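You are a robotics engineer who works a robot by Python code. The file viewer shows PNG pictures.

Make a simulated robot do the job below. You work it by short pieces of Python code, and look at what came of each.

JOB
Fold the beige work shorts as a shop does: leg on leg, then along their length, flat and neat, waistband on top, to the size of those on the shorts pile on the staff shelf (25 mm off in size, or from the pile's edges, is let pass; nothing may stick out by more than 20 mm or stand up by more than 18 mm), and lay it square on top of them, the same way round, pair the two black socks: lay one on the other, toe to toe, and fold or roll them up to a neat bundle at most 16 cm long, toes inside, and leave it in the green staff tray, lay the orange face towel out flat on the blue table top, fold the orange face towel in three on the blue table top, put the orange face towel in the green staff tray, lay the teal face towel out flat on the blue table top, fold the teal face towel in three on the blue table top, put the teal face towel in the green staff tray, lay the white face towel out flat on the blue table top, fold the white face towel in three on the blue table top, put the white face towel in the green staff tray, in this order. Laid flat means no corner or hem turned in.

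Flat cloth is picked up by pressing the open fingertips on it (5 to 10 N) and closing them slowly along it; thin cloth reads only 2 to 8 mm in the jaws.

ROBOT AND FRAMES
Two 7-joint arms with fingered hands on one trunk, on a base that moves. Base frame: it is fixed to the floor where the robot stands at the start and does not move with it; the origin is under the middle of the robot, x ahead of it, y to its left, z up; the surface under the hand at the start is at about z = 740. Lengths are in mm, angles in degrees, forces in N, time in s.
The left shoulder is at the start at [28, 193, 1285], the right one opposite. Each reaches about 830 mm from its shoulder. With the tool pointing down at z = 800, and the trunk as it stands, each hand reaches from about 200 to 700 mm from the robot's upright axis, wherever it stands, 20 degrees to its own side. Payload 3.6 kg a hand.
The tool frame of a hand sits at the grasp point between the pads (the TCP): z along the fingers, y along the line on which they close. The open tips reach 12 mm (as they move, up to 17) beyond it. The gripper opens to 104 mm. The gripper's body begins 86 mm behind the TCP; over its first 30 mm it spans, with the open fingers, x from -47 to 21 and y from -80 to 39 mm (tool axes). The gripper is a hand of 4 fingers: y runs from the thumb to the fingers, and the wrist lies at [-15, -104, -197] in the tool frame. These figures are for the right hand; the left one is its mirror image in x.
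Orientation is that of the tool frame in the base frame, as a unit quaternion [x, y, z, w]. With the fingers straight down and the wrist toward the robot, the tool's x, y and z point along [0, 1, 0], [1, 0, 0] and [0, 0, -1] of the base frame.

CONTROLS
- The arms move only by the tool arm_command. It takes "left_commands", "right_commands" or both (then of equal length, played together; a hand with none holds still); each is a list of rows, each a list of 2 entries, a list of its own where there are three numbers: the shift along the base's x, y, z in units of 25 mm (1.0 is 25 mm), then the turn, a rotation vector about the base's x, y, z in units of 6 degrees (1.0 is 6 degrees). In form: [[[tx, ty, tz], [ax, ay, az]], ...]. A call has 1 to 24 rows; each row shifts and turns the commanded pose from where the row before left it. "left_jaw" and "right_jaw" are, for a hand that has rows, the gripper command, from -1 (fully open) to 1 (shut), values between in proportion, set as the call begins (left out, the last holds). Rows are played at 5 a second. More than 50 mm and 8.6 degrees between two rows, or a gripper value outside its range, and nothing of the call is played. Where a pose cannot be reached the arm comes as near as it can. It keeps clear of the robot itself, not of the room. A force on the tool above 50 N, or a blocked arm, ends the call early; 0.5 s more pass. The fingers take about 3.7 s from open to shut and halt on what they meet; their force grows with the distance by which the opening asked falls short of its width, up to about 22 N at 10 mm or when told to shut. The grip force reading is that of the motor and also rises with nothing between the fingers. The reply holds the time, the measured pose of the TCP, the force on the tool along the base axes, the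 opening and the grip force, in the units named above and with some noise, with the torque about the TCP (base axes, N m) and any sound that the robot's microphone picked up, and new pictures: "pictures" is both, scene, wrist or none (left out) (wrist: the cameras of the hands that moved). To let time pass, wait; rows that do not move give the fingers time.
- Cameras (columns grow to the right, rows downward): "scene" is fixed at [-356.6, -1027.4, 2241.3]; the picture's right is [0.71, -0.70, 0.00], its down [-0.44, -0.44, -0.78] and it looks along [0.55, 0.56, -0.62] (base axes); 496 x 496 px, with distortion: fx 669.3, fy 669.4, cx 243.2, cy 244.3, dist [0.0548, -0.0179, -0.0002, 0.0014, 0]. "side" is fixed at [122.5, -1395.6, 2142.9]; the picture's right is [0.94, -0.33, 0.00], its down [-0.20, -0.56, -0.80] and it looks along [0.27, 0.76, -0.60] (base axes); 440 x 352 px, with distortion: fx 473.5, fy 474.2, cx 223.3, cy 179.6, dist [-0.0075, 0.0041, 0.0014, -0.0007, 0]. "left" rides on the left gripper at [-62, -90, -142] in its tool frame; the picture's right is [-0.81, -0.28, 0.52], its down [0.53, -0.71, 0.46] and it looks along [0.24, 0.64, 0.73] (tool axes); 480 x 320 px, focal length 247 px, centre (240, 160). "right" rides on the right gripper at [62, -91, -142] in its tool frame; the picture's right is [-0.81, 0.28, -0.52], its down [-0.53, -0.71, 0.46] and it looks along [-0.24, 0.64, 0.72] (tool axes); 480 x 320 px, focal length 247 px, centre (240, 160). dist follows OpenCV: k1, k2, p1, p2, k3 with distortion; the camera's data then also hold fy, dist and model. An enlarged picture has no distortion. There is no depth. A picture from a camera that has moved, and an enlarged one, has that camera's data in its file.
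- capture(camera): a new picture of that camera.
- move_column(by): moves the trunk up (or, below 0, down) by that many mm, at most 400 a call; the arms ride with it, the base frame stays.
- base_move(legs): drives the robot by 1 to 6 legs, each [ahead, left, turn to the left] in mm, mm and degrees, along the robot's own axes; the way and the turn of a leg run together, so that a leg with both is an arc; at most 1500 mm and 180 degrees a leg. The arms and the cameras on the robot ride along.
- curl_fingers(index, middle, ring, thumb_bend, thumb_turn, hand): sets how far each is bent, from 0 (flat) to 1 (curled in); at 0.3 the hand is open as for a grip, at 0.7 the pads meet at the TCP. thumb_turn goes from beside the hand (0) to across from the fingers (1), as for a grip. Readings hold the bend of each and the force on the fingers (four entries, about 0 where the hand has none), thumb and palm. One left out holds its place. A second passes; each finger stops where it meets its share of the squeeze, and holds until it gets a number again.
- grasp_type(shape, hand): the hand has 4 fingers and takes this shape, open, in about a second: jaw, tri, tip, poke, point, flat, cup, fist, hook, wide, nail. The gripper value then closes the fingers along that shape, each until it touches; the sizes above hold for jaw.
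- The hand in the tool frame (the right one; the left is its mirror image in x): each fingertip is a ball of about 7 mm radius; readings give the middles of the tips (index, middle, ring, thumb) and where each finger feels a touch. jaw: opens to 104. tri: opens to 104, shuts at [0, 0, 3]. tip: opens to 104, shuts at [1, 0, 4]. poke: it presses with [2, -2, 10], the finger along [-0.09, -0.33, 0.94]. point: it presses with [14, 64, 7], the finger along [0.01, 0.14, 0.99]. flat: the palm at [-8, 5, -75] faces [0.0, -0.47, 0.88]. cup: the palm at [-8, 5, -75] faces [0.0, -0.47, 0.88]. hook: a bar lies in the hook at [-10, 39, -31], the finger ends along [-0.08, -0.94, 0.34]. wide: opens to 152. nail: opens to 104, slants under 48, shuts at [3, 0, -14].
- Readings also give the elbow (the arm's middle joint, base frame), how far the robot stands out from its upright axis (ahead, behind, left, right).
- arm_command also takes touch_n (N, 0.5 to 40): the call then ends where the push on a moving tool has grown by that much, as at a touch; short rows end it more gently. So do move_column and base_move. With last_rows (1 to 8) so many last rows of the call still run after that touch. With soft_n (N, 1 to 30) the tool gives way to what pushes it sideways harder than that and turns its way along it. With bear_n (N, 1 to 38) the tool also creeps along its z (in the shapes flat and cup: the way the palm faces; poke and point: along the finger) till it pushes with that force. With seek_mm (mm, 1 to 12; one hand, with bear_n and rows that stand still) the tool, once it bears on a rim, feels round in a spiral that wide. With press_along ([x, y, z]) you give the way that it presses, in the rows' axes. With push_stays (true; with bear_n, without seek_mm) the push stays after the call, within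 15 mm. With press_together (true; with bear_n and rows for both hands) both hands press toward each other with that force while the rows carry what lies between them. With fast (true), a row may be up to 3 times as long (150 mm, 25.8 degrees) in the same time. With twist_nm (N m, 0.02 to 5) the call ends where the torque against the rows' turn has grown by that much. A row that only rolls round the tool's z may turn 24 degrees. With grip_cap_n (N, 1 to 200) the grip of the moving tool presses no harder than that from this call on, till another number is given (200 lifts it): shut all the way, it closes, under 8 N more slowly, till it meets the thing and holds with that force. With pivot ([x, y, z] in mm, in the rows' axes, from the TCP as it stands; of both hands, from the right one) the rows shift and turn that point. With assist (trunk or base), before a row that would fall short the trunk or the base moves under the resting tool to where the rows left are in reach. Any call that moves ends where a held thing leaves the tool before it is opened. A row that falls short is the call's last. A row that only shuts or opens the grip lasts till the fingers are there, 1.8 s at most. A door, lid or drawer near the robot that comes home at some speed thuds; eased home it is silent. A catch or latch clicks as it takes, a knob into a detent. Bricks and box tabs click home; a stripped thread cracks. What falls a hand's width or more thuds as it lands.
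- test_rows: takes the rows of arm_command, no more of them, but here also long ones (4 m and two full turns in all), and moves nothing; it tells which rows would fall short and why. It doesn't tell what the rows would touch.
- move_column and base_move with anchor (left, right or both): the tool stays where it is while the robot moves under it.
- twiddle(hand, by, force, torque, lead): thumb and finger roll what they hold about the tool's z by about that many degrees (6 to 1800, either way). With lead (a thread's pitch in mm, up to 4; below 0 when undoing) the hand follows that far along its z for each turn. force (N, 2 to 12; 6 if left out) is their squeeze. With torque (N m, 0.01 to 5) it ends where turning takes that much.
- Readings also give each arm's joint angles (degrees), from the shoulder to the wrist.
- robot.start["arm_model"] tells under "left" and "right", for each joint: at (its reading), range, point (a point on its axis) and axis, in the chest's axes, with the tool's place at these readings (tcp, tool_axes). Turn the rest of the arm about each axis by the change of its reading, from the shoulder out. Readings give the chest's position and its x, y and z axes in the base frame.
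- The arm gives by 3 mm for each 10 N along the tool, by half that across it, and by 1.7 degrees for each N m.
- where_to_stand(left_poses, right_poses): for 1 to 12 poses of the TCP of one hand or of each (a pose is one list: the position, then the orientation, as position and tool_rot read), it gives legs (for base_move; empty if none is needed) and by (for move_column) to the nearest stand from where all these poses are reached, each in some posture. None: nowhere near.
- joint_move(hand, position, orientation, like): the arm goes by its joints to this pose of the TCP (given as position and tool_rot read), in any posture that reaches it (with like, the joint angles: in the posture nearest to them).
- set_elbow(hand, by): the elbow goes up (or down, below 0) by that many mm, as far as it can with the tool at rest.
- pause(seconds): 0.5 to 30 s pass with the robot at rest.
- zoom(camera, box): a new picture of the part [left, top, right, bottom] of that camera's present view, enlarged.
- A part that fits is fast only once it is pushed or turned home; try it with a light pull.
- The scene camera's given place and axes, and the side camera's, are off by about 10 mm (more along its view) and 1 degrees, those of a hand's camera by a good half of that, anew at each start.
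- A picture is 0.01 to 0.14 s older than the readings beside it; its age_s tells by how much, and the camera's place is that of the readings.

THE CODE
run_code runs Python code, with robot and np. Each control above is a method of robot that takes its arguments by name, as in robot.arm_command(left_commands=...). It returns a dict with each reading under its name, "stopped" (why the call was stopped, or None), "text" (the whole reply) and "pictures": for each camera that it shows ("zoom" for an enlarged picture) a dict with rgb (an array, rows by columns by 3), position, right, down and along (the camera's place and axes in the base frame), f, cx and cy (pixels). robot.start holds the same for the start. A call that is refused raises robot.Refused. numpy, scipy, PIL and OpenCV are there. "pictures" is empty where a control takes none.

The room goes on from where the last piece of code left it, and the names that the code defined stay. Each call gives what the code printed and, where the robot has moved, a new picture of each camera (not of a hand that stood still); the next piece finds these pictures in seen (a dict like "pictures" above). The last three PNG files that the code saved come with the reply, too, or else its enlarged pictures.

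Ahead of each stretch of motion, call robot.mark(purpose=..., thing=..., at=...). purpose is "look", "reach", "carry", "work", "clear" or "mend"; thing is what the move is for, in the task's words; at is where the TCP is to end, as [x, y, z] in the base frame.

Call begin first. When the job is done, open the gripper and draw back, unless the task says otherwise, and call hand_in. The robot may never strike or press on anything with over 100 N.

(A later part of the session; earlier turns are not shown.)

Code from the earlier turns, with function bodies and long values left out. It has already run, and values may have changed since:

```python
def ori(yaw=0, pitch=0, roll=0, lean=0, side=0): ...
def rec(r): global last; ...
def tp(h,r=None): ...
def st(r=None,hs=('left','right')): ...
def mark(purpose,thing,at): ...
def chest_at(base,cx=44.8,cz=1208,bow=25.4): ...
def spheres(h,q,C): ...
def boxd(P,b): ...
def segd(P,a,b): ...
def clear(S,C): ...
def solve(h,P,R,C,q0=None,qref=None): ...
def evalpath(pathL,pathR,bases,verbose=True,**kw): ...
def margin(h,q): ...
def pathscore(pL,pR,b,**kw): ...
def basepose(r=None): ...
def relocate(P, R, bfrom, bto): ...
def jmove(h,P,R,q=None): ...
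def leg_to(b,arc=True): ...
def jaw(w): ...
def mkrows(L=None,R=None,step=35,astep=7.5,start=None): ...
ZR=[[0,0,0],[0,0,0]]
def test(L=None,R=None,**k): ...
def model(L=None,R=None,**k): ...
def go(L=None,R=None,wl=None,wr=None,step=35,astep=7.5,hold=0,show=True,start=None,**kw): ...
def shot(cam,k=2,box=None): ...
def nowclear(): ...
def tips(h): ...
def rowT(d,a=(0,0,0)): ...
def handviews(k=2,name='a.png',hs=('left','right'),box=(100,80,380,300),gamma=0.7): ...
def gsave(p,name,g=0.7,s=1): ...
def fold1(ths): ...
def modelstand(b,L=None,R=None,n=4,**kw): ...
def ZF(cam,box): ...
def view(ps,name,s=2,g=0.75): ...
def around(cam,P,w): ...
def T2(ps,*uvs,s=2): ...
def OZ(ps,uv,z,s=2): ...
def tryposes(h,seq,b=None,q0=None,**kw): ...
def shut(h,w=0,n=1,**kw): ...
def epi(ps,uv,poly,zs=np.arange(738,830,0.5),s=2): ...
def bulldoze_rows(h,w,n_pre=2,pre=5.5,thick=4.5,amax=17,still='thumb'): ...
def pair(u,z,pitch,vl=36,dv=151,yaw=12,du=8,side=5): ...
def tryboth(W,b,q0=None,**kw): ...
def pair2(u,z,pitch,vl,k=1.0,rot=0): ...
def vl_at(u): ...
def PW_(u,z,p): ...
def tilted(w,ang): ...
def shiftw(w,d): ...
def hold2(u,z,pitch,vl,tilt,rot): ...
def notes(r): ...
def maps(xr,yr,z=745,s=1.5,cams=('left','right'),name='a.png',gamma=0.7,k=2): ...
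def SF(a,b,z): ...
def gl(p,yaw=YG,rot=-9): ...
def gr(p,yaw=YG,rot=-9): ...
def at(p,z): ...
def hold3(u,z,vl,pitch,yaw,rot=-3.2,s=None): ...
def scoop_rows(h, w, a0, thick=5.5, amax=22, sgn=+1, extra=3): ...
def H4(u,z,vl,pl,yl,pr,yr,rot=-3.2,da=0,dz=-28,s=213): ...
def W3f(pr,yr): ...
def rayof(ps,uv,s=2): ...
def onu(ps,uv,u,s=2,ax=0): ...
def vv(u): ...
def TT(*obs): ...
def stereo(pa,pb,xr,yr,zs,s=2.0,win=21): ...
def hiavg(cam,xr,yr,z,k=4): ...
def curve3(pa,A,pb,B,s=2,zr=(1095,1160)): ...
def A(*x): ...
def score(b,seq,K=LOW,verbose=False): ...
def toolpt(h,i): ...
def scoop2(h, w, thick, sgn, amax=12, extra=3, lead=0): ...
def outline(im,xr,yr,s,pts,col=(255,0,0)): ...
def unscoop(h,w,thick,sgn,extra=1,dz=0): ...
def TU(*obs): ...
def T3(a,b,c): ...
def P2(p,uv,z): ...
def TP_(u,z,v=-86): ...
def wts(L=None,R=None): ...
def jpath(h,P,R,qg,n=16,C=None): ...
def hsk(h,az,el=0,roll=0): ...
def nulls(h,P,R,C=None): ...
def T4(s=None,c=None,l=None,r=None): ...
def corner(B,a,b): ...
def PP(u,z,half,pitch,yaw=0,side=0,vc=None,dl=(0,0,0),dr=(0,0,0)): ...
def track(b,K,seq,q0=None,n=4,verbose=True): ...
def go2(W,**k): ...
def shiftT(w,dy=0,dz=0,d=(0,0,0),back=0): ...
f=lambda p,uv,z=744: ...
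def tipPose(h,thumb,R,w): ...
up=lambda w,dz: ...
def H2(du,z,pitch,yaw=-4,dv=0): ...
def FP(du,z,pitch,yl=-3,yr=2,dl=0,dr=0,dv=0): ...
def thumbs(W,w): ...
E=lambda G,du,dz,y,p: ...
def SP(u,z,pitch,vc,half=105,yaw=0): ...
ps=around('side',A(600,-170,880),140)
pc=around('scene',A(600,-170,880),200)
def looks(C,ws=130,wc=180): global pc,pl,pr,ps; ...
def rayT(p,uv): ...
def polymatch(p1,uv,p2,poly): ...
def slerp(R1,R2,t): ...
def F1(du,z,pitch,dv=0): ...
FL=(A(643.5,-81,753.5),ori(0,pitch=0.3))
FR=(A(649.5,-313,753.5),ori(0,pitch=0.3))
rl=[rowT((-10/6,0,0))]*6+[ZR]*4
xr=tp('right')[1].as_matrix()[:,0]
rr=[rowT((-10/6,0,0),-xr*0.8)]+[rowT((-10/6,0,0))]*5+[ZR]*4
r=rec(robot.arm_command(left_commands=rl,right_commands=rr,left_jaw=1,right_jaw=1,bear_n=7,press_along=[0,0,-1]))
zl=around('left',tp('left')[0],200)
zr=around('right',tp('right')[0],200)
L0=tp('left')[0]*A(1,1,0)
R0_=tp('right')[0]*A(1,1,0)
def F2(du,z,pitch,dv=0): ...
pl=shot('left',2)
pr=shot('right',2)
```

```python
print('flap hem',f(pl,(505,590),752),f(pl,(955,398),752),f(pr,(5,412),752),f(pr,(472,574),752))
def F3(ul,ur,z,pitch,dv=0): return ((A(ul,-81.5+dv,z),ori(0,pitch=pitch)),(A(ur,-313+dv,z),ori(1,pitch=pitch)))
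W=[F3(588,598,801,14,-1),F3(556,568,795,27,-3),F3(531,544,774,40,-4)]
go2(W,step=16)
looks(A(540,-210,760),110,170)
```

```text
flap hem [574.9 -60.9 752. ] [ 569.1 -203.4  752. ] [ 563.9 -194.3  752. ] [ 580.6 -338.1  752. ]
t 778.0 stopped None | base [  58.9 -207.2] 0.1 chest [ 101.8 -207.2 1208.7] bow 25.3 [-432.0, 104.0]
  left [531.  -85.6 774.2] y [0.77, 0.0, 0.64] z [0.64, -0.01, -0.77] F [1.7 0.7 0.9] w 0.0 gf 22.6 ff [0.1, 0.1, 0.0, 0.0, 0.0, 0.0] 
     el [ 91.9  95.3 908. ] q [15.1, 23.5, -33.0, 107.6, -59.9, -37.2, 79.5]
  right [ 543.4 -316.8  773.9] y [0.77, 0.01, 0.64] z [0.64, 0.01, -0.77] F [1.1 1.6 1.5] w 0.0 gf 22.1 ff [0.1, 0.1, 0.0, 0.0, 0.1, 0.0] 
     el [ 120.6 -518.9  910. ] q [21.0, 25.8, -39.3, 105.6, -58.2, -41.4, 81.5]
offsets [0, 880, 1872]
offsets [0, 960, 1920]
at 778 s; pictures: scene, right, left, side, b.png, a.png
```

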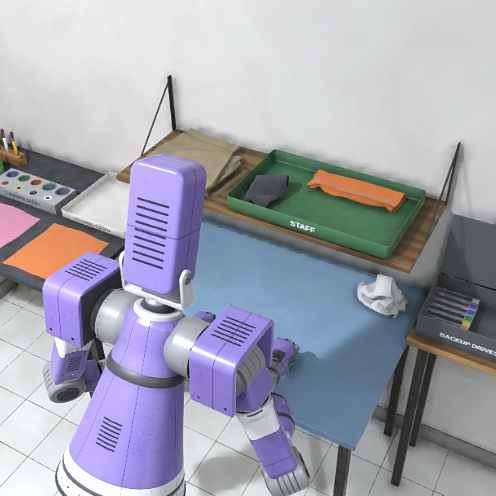

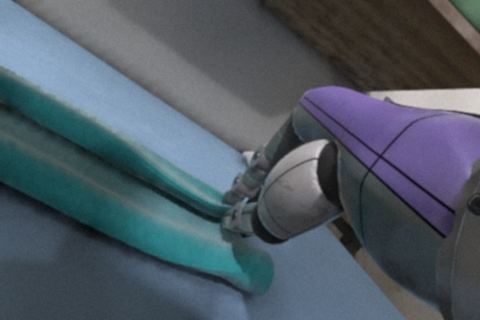

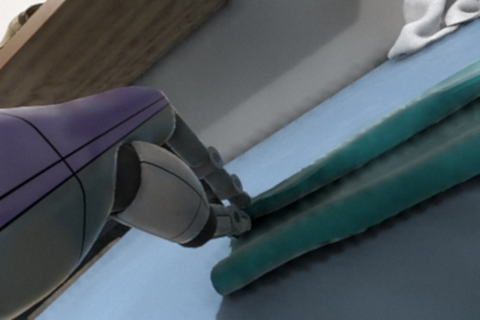

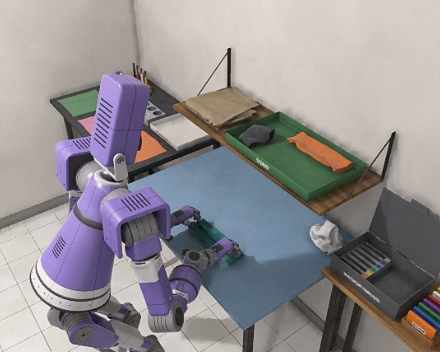

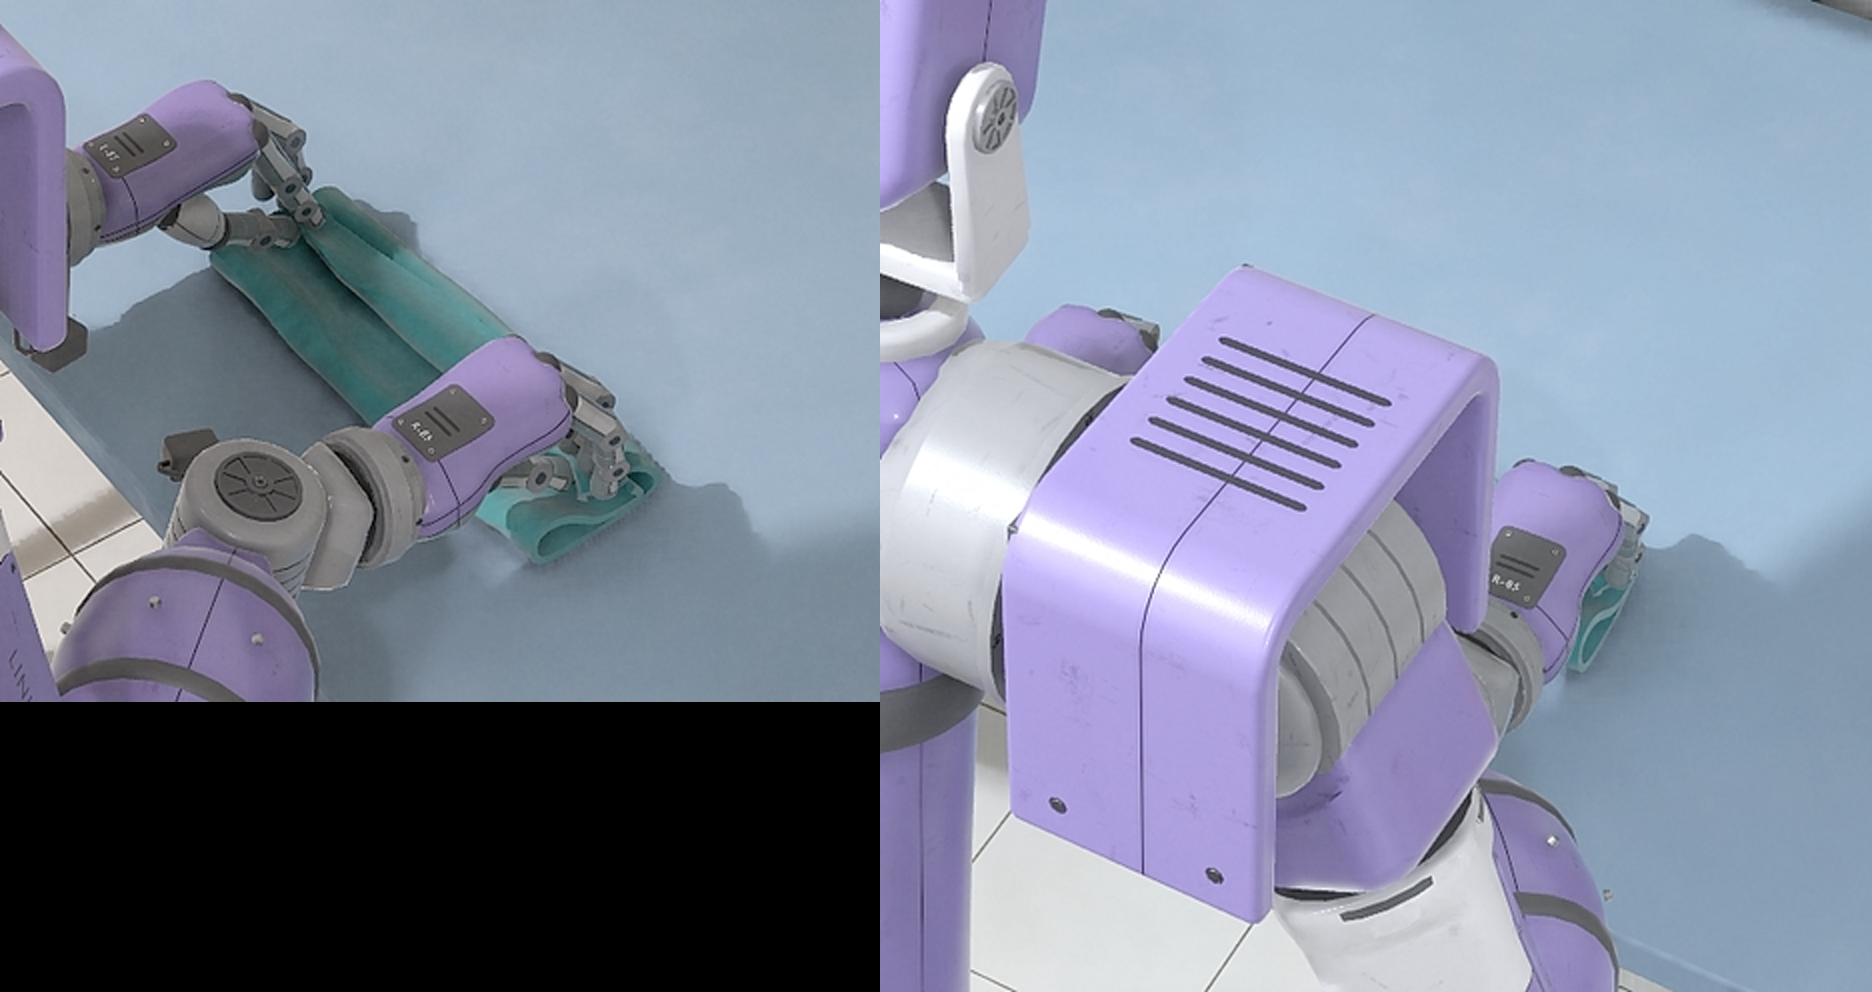

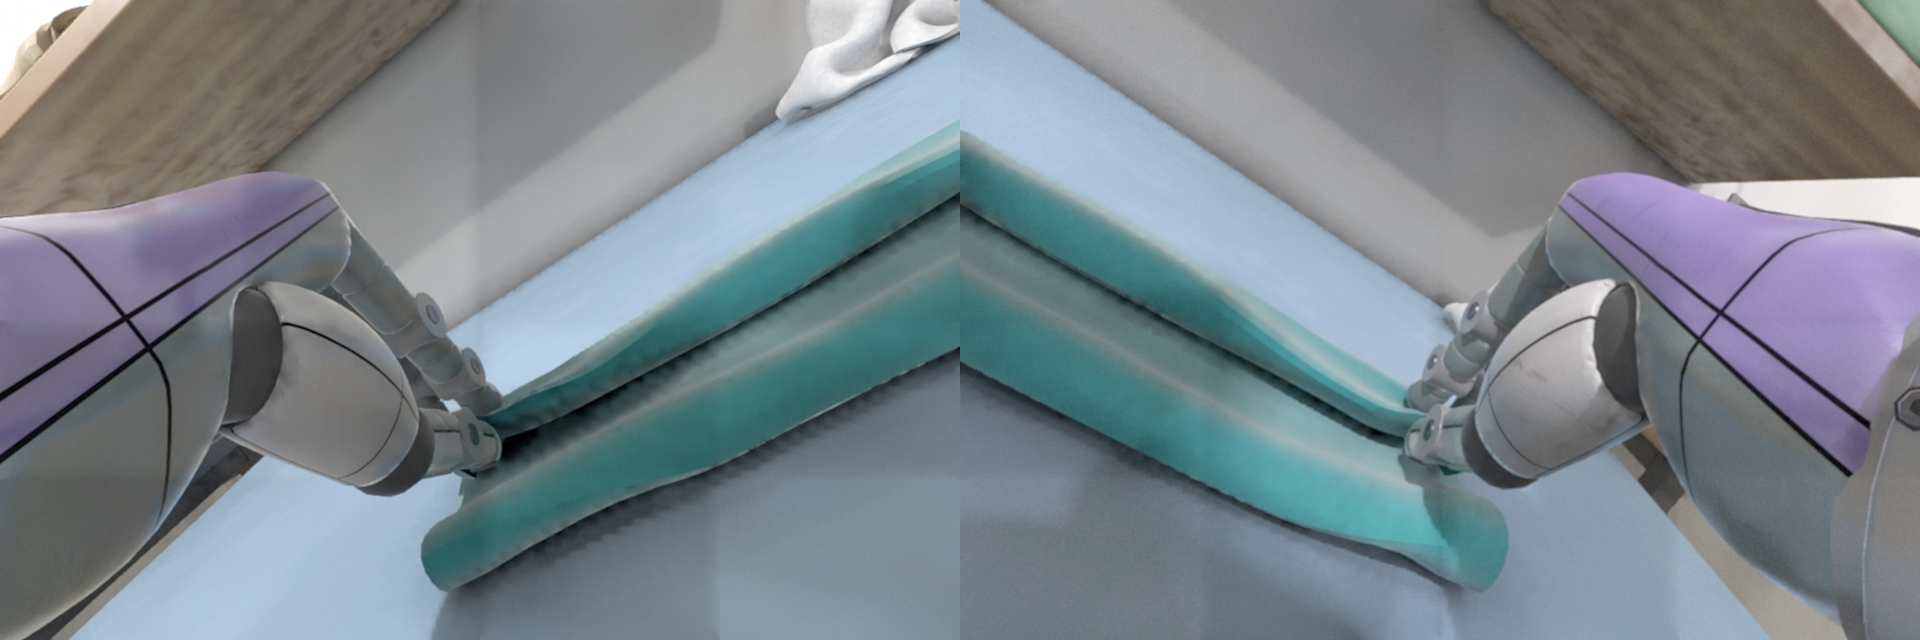

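```python
for n,uv,z in [('c1L',(207,258),750),('c1mid',(365,418),750),('c1R',(530,558),750),('c2L',(328,186),757),('c2mid',(470,295),757),('c2R',(660,475),755),('lipfold',(345,282),768),('lipfold',(432,365),768),('liphem',(395,257),772),('liphem',(505,340),772)]:
    print(n,P2(ps,uv,z))
z1=around('side',A(540,-320,760),50); z2=around('side',A(540,-110,760),50)
view([z1,z2],'a.png',2,0.6)
```

```text
c1L [488. -64. 750.]
c1mid [ 487. -215.  750.]
c1R [ 496. -344.  750.]
c2L [569. -62. 757.]
c2mid [ 580. -179.  757.]
c2R [ 580. -342.  755.]
lipfold [ 526. -141.  768.]
lipfold [ 526. -219.  768.]
liphem [ 556. -145.  772.]
liphem [ 565. -231.  772.]
offsets [0, 880, 1760]
at 778 s; pictures: a.png
```

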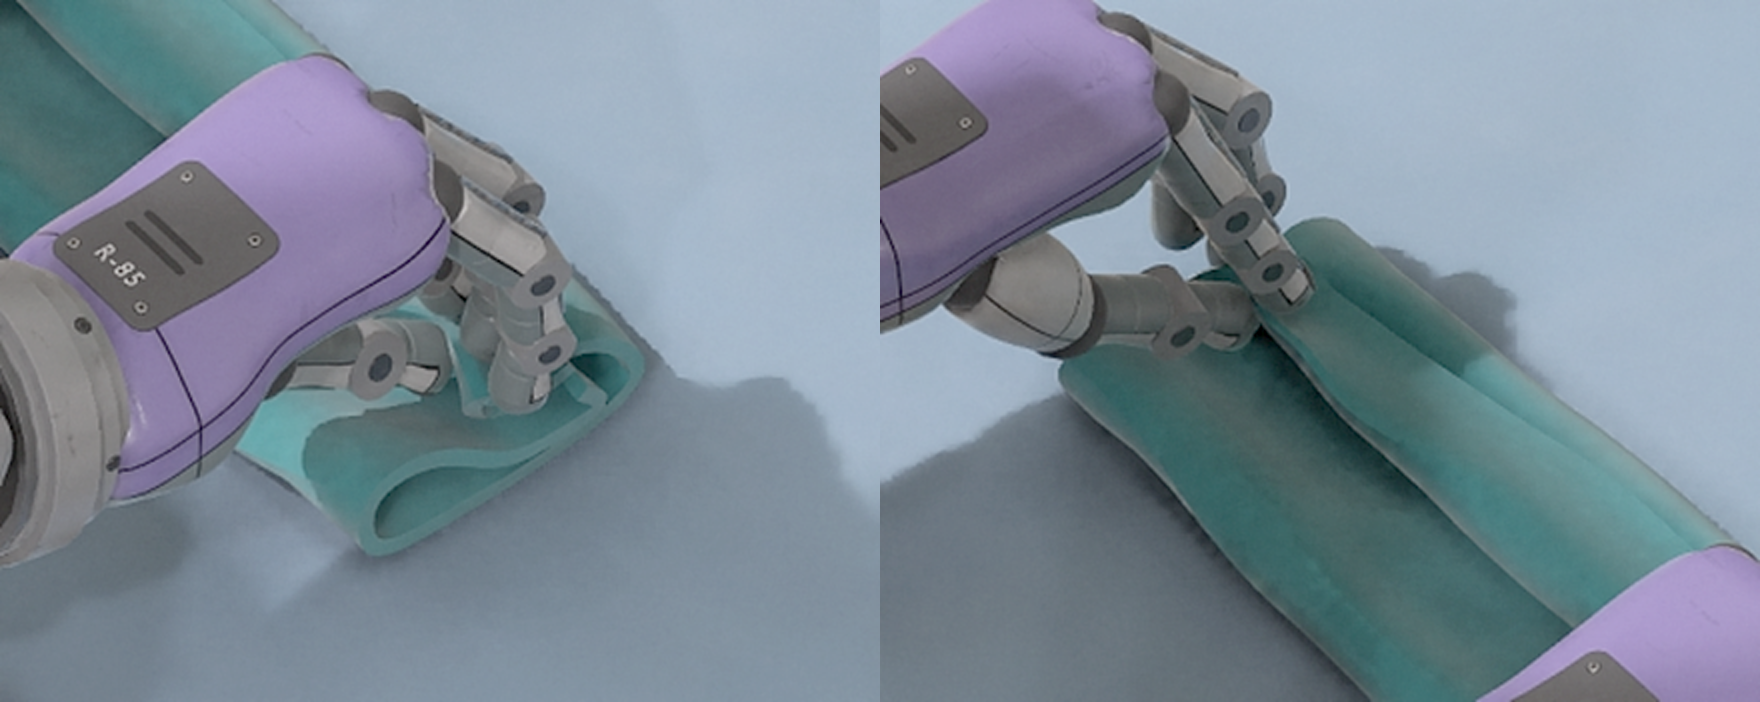

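```python
cur=(tp('left'),tp('right')); wv=36
W1=shiftT(cur,dy=wv/2)
th=thumbs(W1,wv)
W2=tuple(tipPose(h,t+A(-22,0,6),ori(0,pitch=30),wv) for h,t in zip(('left','right'),th))
W3=tuple(tipPose(h,t+A(-58,0,10),ori(0,pitch=16),wv) for h,t in zip(('left','right'),th))
W4=tuple(tipPose(h,t+A(-64,dv,28),ori(0,pitch=12),wv) for h,t,dv in zip(('left','right'),th,(-8,4)))
t=test([w[0] for w in (W1,W2,W3,W4)],[w[1] for w in (W1,W2,W3,W4)])
mark('clear','teal face towel',W4[0][0])
go2([W1],wl=wv,wr=wv,step=3,hold=1,show=False)
zs0=around('side',A(530,-200,755),100)
go2([W2,W3,W4],step=12,astep=5)
r=rec(robot.pause(seconds=1.5))
pl=shot('left',2);pr=shot('right',2)
view([pl,pr],'a.png',1,0.65)
ps=around('side',A(530,-200,755),100)
view([zs0,ps],'b.png',2,0.65)
```

```text
test 5 every row is in reach
left fingertips at the last pose, as now bent (base frame): [[501.0, 48.0, 799.0], [494.0, 66.0, 800.0], [485.0, 80.0, 803.0], [486.0, 51.0, 797.0]]
right fingertips at the last pose, as now bent (base frame): [[573.0, -146.0, 799.0], [576.0, -162.0, 799.0], [577.0, -179.0, 803.0], [560.0, -156.0, 797.0]]
t 781.4 stopped None | base [  58.9 -207.2] 0.1 chest [ 101.8 -207.2 1209.4] bow 25.3 [-432.0, 104.0]
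  left [486.8 -94.  803.3] y [0.98, 0.0, 0.21] z [0.21, 0.0, -0.98] F [0.3 0.3 0.1] w 35.7 gf 0.0 ff [0.0, 0.0, 0.0, 0.0, 0.0, 0.0] 
     el [145.9 124.8 922. ] q [25.9, 29.8, -37.5, 126.1, -11.8, -72.6, 49.0]
  right [ 499.1 -312.5  802.9] y [0.98, -0.01, 0.21] z [0.21, 0.0, -0.98] F [0.6 0.5 0.4] w 34.4 gf 0.0 ff [0.0, 0.0, 0.0, 0.0, 0.0, 0.0] 
     el [ 166.  -541.2  925. ] q [30.3, 30.5, -41.2, 123.7, -11.3, -72.9, 52.5]
offsets [0, 960, 1920]
offsets [0, 880, 1760]
at 783 s; pictures: scene, right, left, side, a.png, b.png
```

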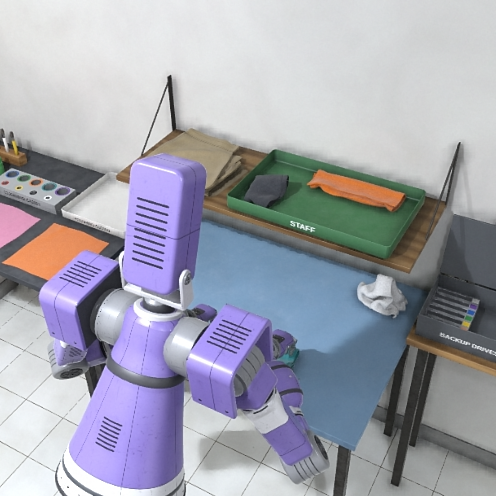

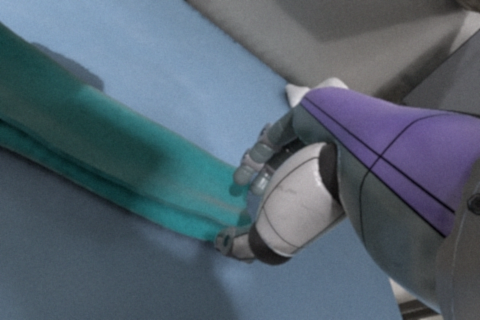

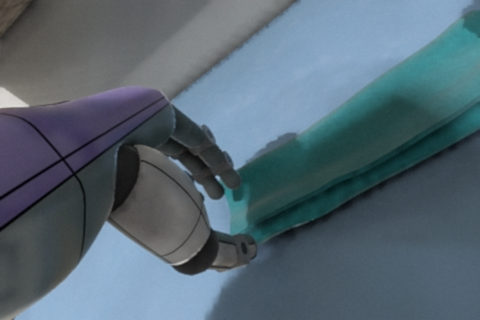

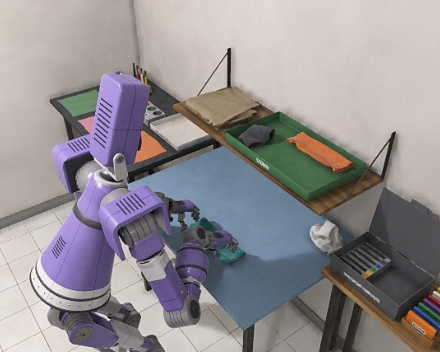

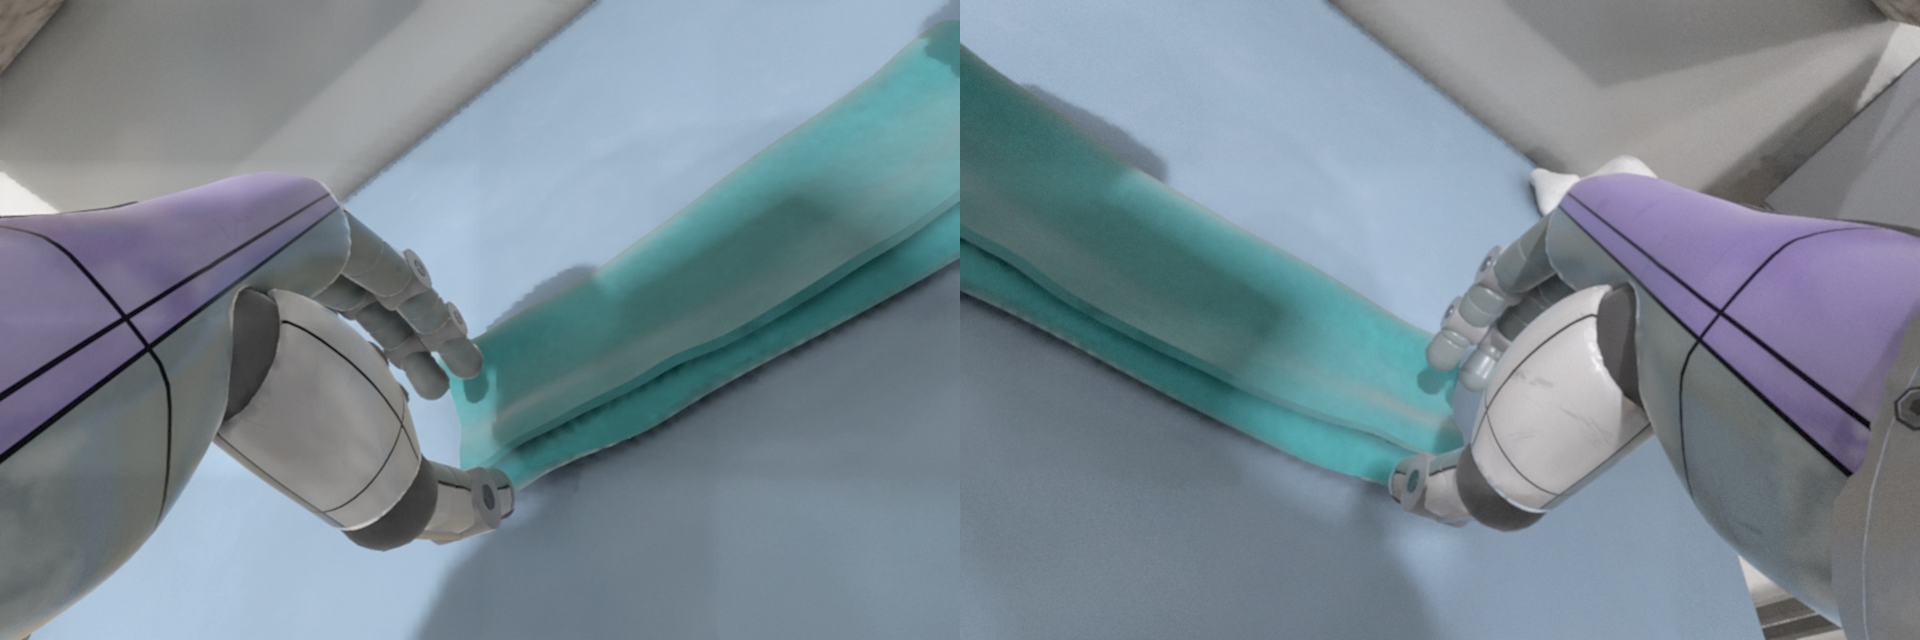

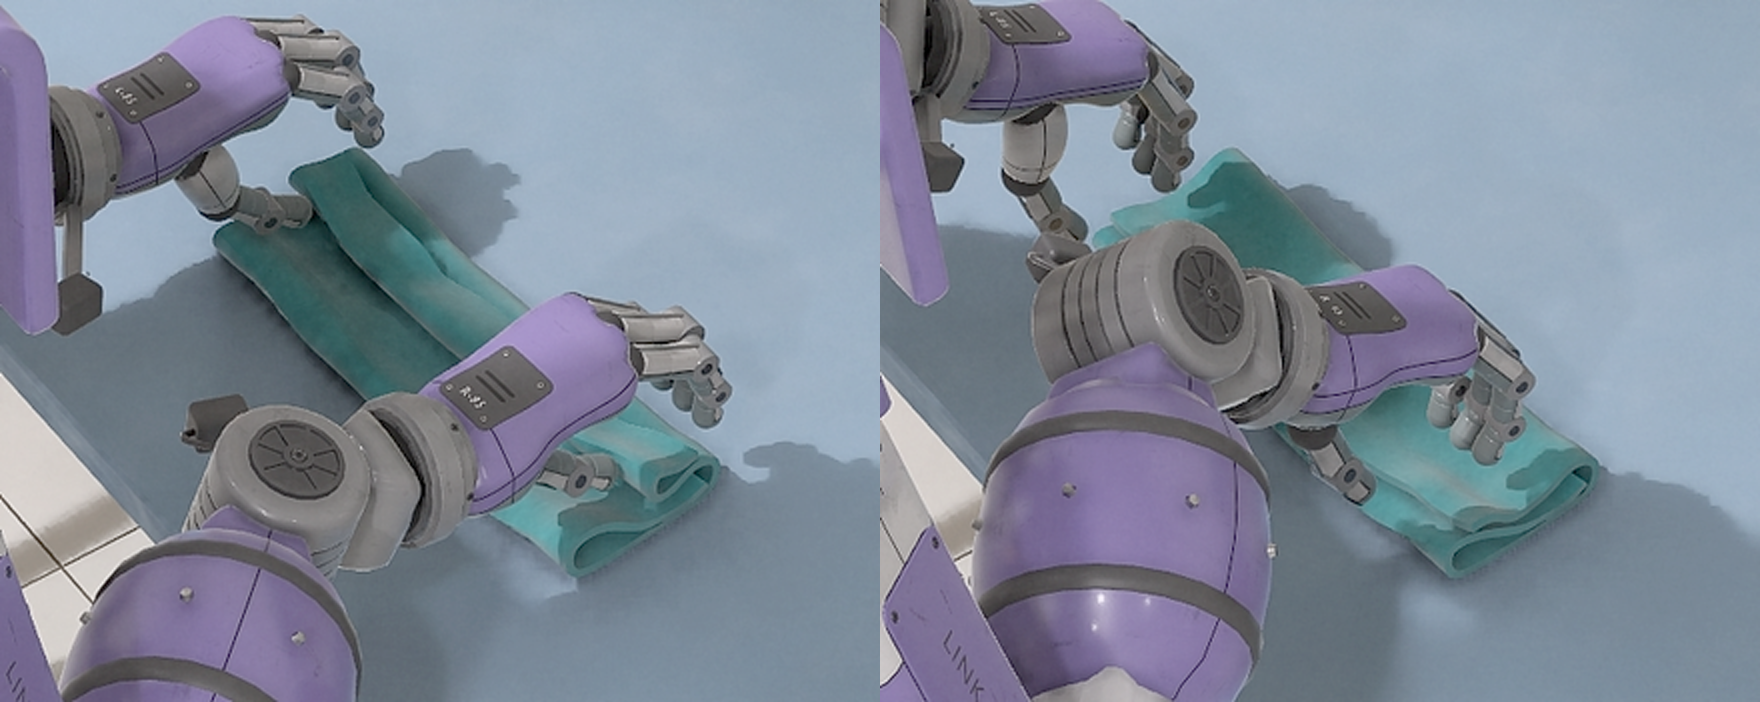

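```python
print('crease',f(pl,(515,490),746),f(pl,(580,456),746),f(pl,(700,397),746),'R',f(pr,(425,481),746),f(pr,(340,460),746),f(pr,(200,395),746))
print('top hem',f(pl,(480,468),765),f(pl,(560,420),765),'R',f(pr,(465,452),765),f(pr,(400,430),765),f(pr,(300,398),765))
for n,uv,z in [('c1L',(213,238),750),('c1R',(570,575),748),('hemR',(578,522),766),('hemL',(230,215),765),('c2L',(347,148),757),('c2R',(718,470),755)]: print(n,P2(ps,uv,z))
```

```text
crease [496.1 -77.1 746. ] [ 495.7 -110.   746. ] [ 493.6 -163.6  746. ] R [ 497.8 -317.4  746. ] [ 488.  -280.6  746. ] [ 485.  -224.7  746. ]
top hem [500.5 -72.3 765. ] [ 501.9 -112.7  765. ] R [ 506.3 -323.6  765. ] [ 499.9 -293.7  765. ] [ 490.7 -254.4  765. ]
c1L [490. -64. 750.]
c1R [ 497. -346.  748.]
hemR [ 509. -335.  766.]
hemL [497. -69. 765.]
c2L [577. -55. 757.]
c2R [ 587. -340.  755.]
at 783 s; pictures: none, as the robot has not moved
```

```python
GL=tipPose('left',(478,-97,748),ori(1,pitch=10),35); GR=tipPose('right',(484,-311,748),ori(3,pitch=10),35)
mark('reach','teal face towel',GL[0])
go2([(up(GL,22),up(GR,22)),(up(GL,5),up(GR,5))],step=14,show=False)
r=rec(robot.arm_command(left_commands=[ZR]*5,right_commands=[ZR]*5,bear_n=5,press_along=[0,0,-1])); print(notes(r)); st(); print(tips('left').round(1),tips('right').round(1))
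zl=around('left',tp('left')[0],220); zr=around('right',tp('right')[0],220)
view([zl,zr],'a.png',2,0.6)
```

```text
['left_touch: [-, -, -, [-4.1, -29.7, 12.3]]', 'right_touch: [-, -, -, [4.0, -29.1, 12.5]]']
t 785.4 stopped None | base [  58.9 -207.2] 0.1 chest [ 101.4 -207.2 1208.5] bow 25.3 [-432.0, 104.0]
  left [502.1 -97.  756.9] y [0.98, 0.01, 0.17] z [0.17, -0.0, -0.98] F [-0.4  0.4  5. ] w 36.3 gf 0.0 ff [0.0, 0.1, 0.0, 0.1, 2.7, 0.1] 
     el [154.  113.9 916. ] q [27.6, 27.7, -38.8, 115.8, -11.8, -66.2, 50.9]
  right [ 507.8 -309.9  756.5] y [0.98, 0.05, 0.18] z [0.18, 0.01, -0.98] F [ 0.2 -0.2  4.3] w 35.0 gf 0.1 ff [0.0, 0.1, 0.0, 0.1, 2.5, 0.0] 
     el [ 170.1 -541.4  925. ] q [31.4, 30.6, -43.1, 114.7, -9.4, -64.1, 52.3]
[[ 527.6 -102.9  757.7]
 [ 527.2  -85.6  757. ]
 [ 528.2  -69.   760.8]
 [ 476.7  -97.2  750. ]] [[ 532.7 -302.2  757.3]
 [ 534.1 -320.   756.9]
 [ 535.3 -335.5  761. ]
 [ 482.6 -311.2  748.4]]
offsets [0, 960, 1920]
at 785 s; pictures: scene, right, left, side, a.png
```

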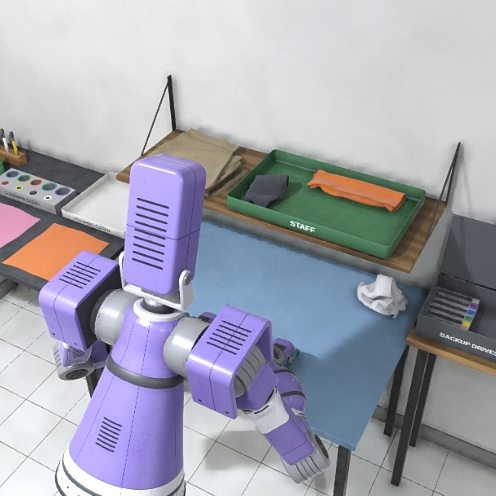

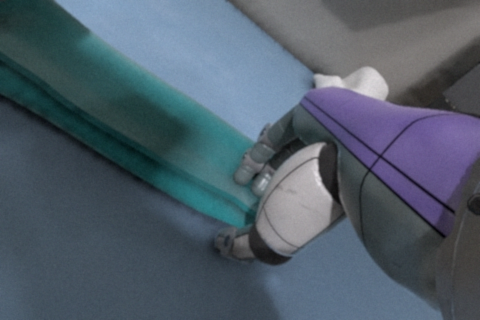

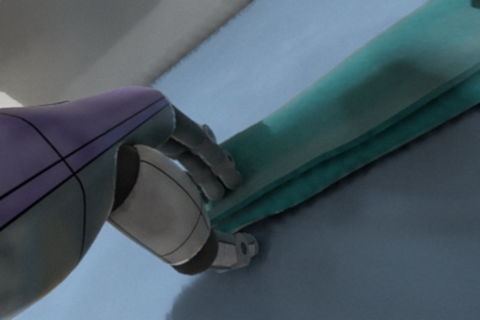

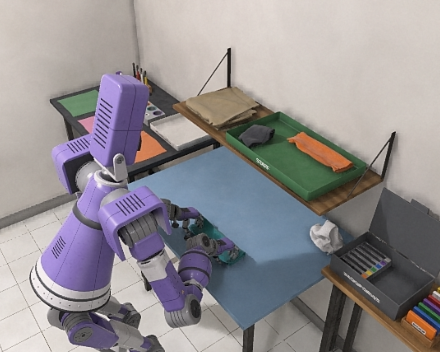

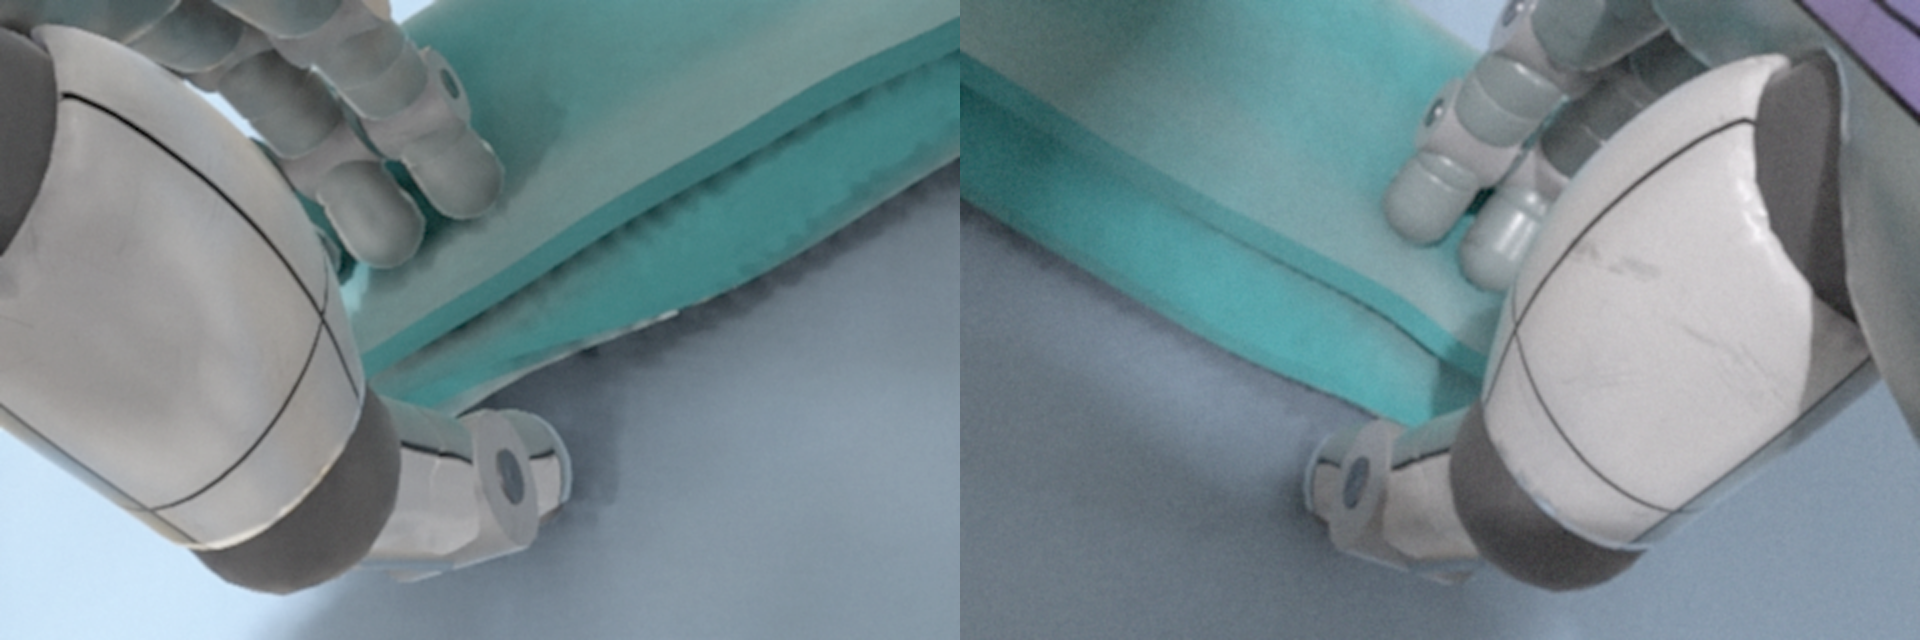

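```python
r=rec(robot.arm_command(left_commands=scoop2('left',35,8,1,amax=25),right_commands=scoop2('right',35,8,1,amax=25),left_jaw=1,right_jaw=1,bear_n=5,press_along=[0,0,-1]))
print(notes(r)); print(tips('left').round(1),tips('right').round(1))
zl=around('left',tp('left')[0],220); zr=around('right',tp('right')[0],220)
view([zl,zr],'b.png',2,0.6)
cur=(tp('left'),tp('right')); print(cur[0][0],cur[1][0])
mark('carry','teal face towel',A(830,-232,1118))
W=[((cur[0][0]+A(8,0,22),ori(1,pitch=30)),(cur[1][0]+A(8,0,22),ori(2,pitch=30))),SP(545,830,36,-203,half=106.5)]
go2(W,step=22)
pl=shot('left',2);pr=shot('right',2)
view([pl,pr],'a.png',1,0.65)
```

```text
[]
[[ 525.  -103.4  758.3]
 [ 524.6  -85.5  757.1]
 [ 519.7  -69.3  758.8]
 [ 508.5  -97.9  752.3]] [[ 529.1 -302.4  757.3]
 [ 531.3 -319.6  756.3]
 [ 525.5 -335.8  758.8]
 [ 513.4 -308.1  750.2]]
offsets [0, 960, 1920]
[519.2 -96.6 759.9] [ 524.4 -307.6  758.7]
t 789.3 stopped None | base [  58.9 -207.2] 0.1 chest [ 101.9 -207.2 1208.8] bow 25.3 [-432.0, 104.0]
  left [545.5 -96.4 827.7] y [0.81, 0.0, 0.59] z [0.59, 0.0, -0.81] F [ 0.8 -0.7  0. ] w 0.0 gf 21.7 ff [0.1, 0.1, 0.0, 0.1, 0.0, 0.0] 
     el [125.8 106.9 912. ] q [21.9, 26.1, -35.8, 117.7, -39.9, -49.3, 62.3]
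  right [ 545.9 -310.   828.5] y [0.81, -0.0, 0.59] z [0.59, -0.0, -0.81] F [0.9 2.3 0.7] w 0.0 gf 22.0 ff [0.1, 0.0, 0.0, 0.0, 0.0, 0.0] 
     el [ 135.2 -522.3  912. ] q [23.9, 26.4, -38.8, 117.3, -40.8, -51.7, 63.8]
offsets [0, 960, 1920]
at 790 s; pictures: scene, right, left, side, b.png, a.png
```

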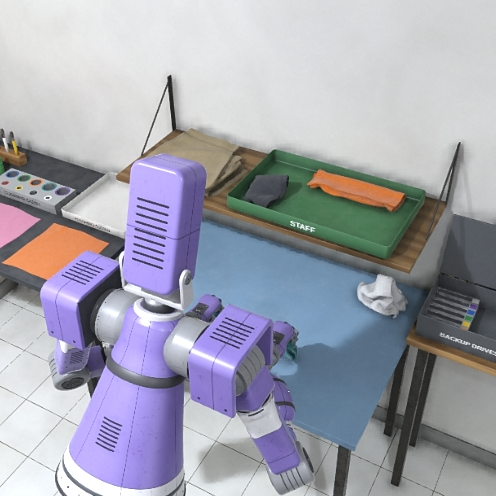

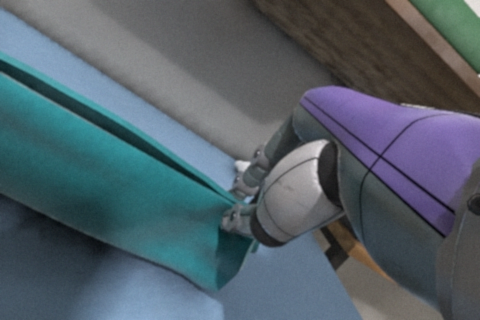

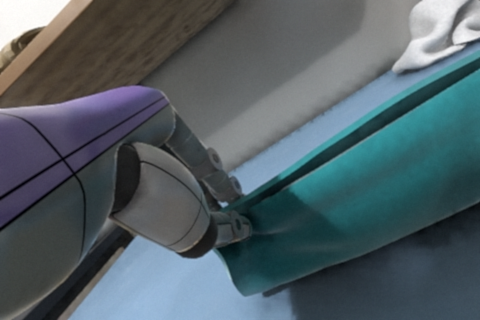

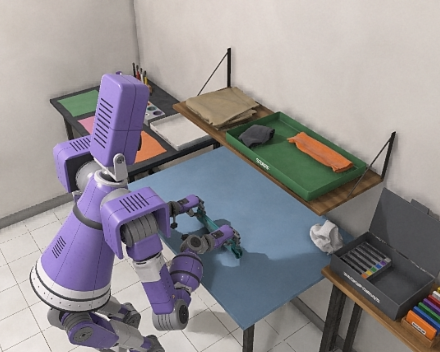

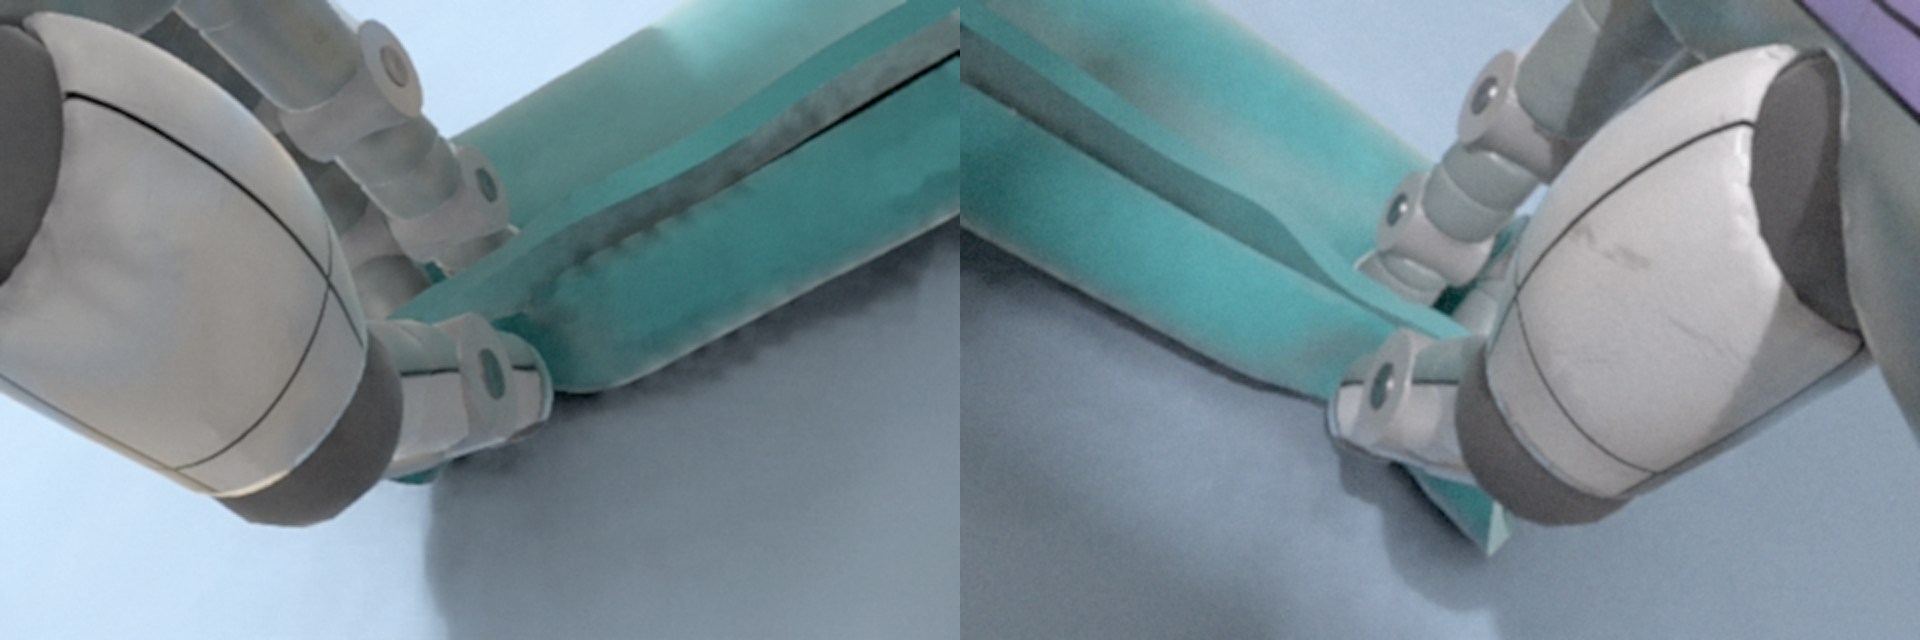

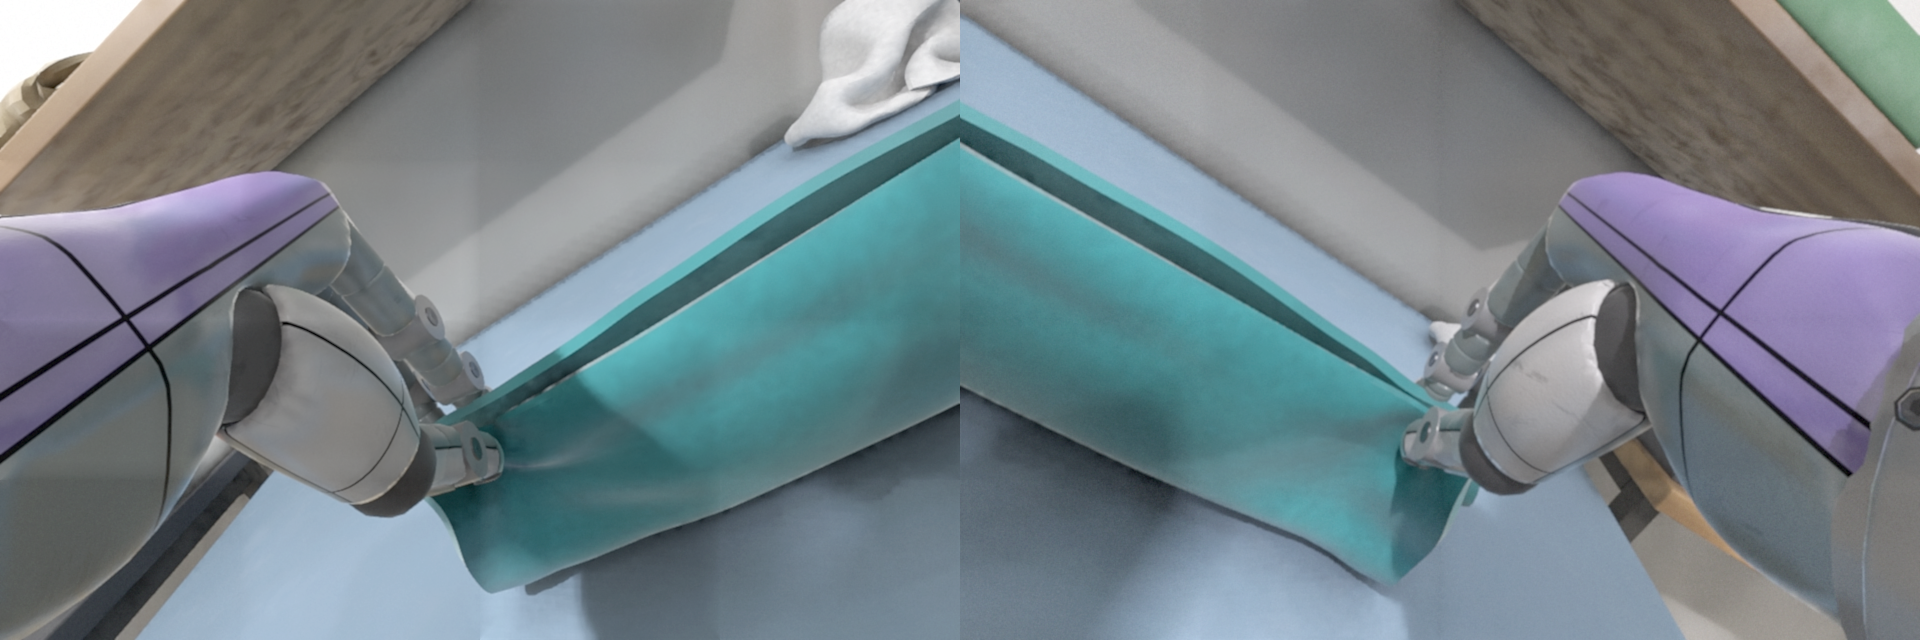

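```python
go2([SP(575,980,44,-205,half=106.5)],step=36,show=False)
r=rec(robot.move_column(by=104)); print(notes(r))
go2([SP(598,1170,48,-206,half=106.5),SP(606,1236,50,-207,half=106.5)],step=34,show=False)
r=rec(robot.base_move(legs=[leg_to([235,-330,0])])); print(notes(r)); st()
zs=around('side',A(840,-330,1130),130); zc=around('scene',A(840,-330,1130),190); view([zs,zc],'b.png',2)
```

```text
[]
[]
t 797.8 stopped None | base [ 229.4 -330.1] 0.4 chest [ 211.8 -329.  1315.1] bow 6.8 [-536.0, 0.0]
  left [ 777.1 -219.6 1239.6] y [0.64, 0.01, 0.77] z [0.77, 0.01, -0.64] F [1.  0.3 0.5] w 0.0 gf 22.2 ff [0.1, 0.0, 0.0, 0.1, 0.1, 0.0] 
     el [ 418.3  -78.7 1068. ] q [39.2, 12.8, -23.4, 123.5, -13.1, -69.0, 28.6]
  right [ 778.3 -433.  1240. ] y [0.64, -0.0, 0.77] z [0.77, 0.0, -0.64] F [1.1 2.2 1.4] w 0.0 gf 22.4 ff [0.1, 0.0, 0.0, 0.0, 0.1, 0.0] 
     el [ 421.4 -581.6 1069. ] q [39.4, 13.3, -23.8, 123.4, -12.9, -68.9, 29.3]
offsets [0, 880, 1872]
at 798 s; pictures: scene, right, left, side, b.png
```

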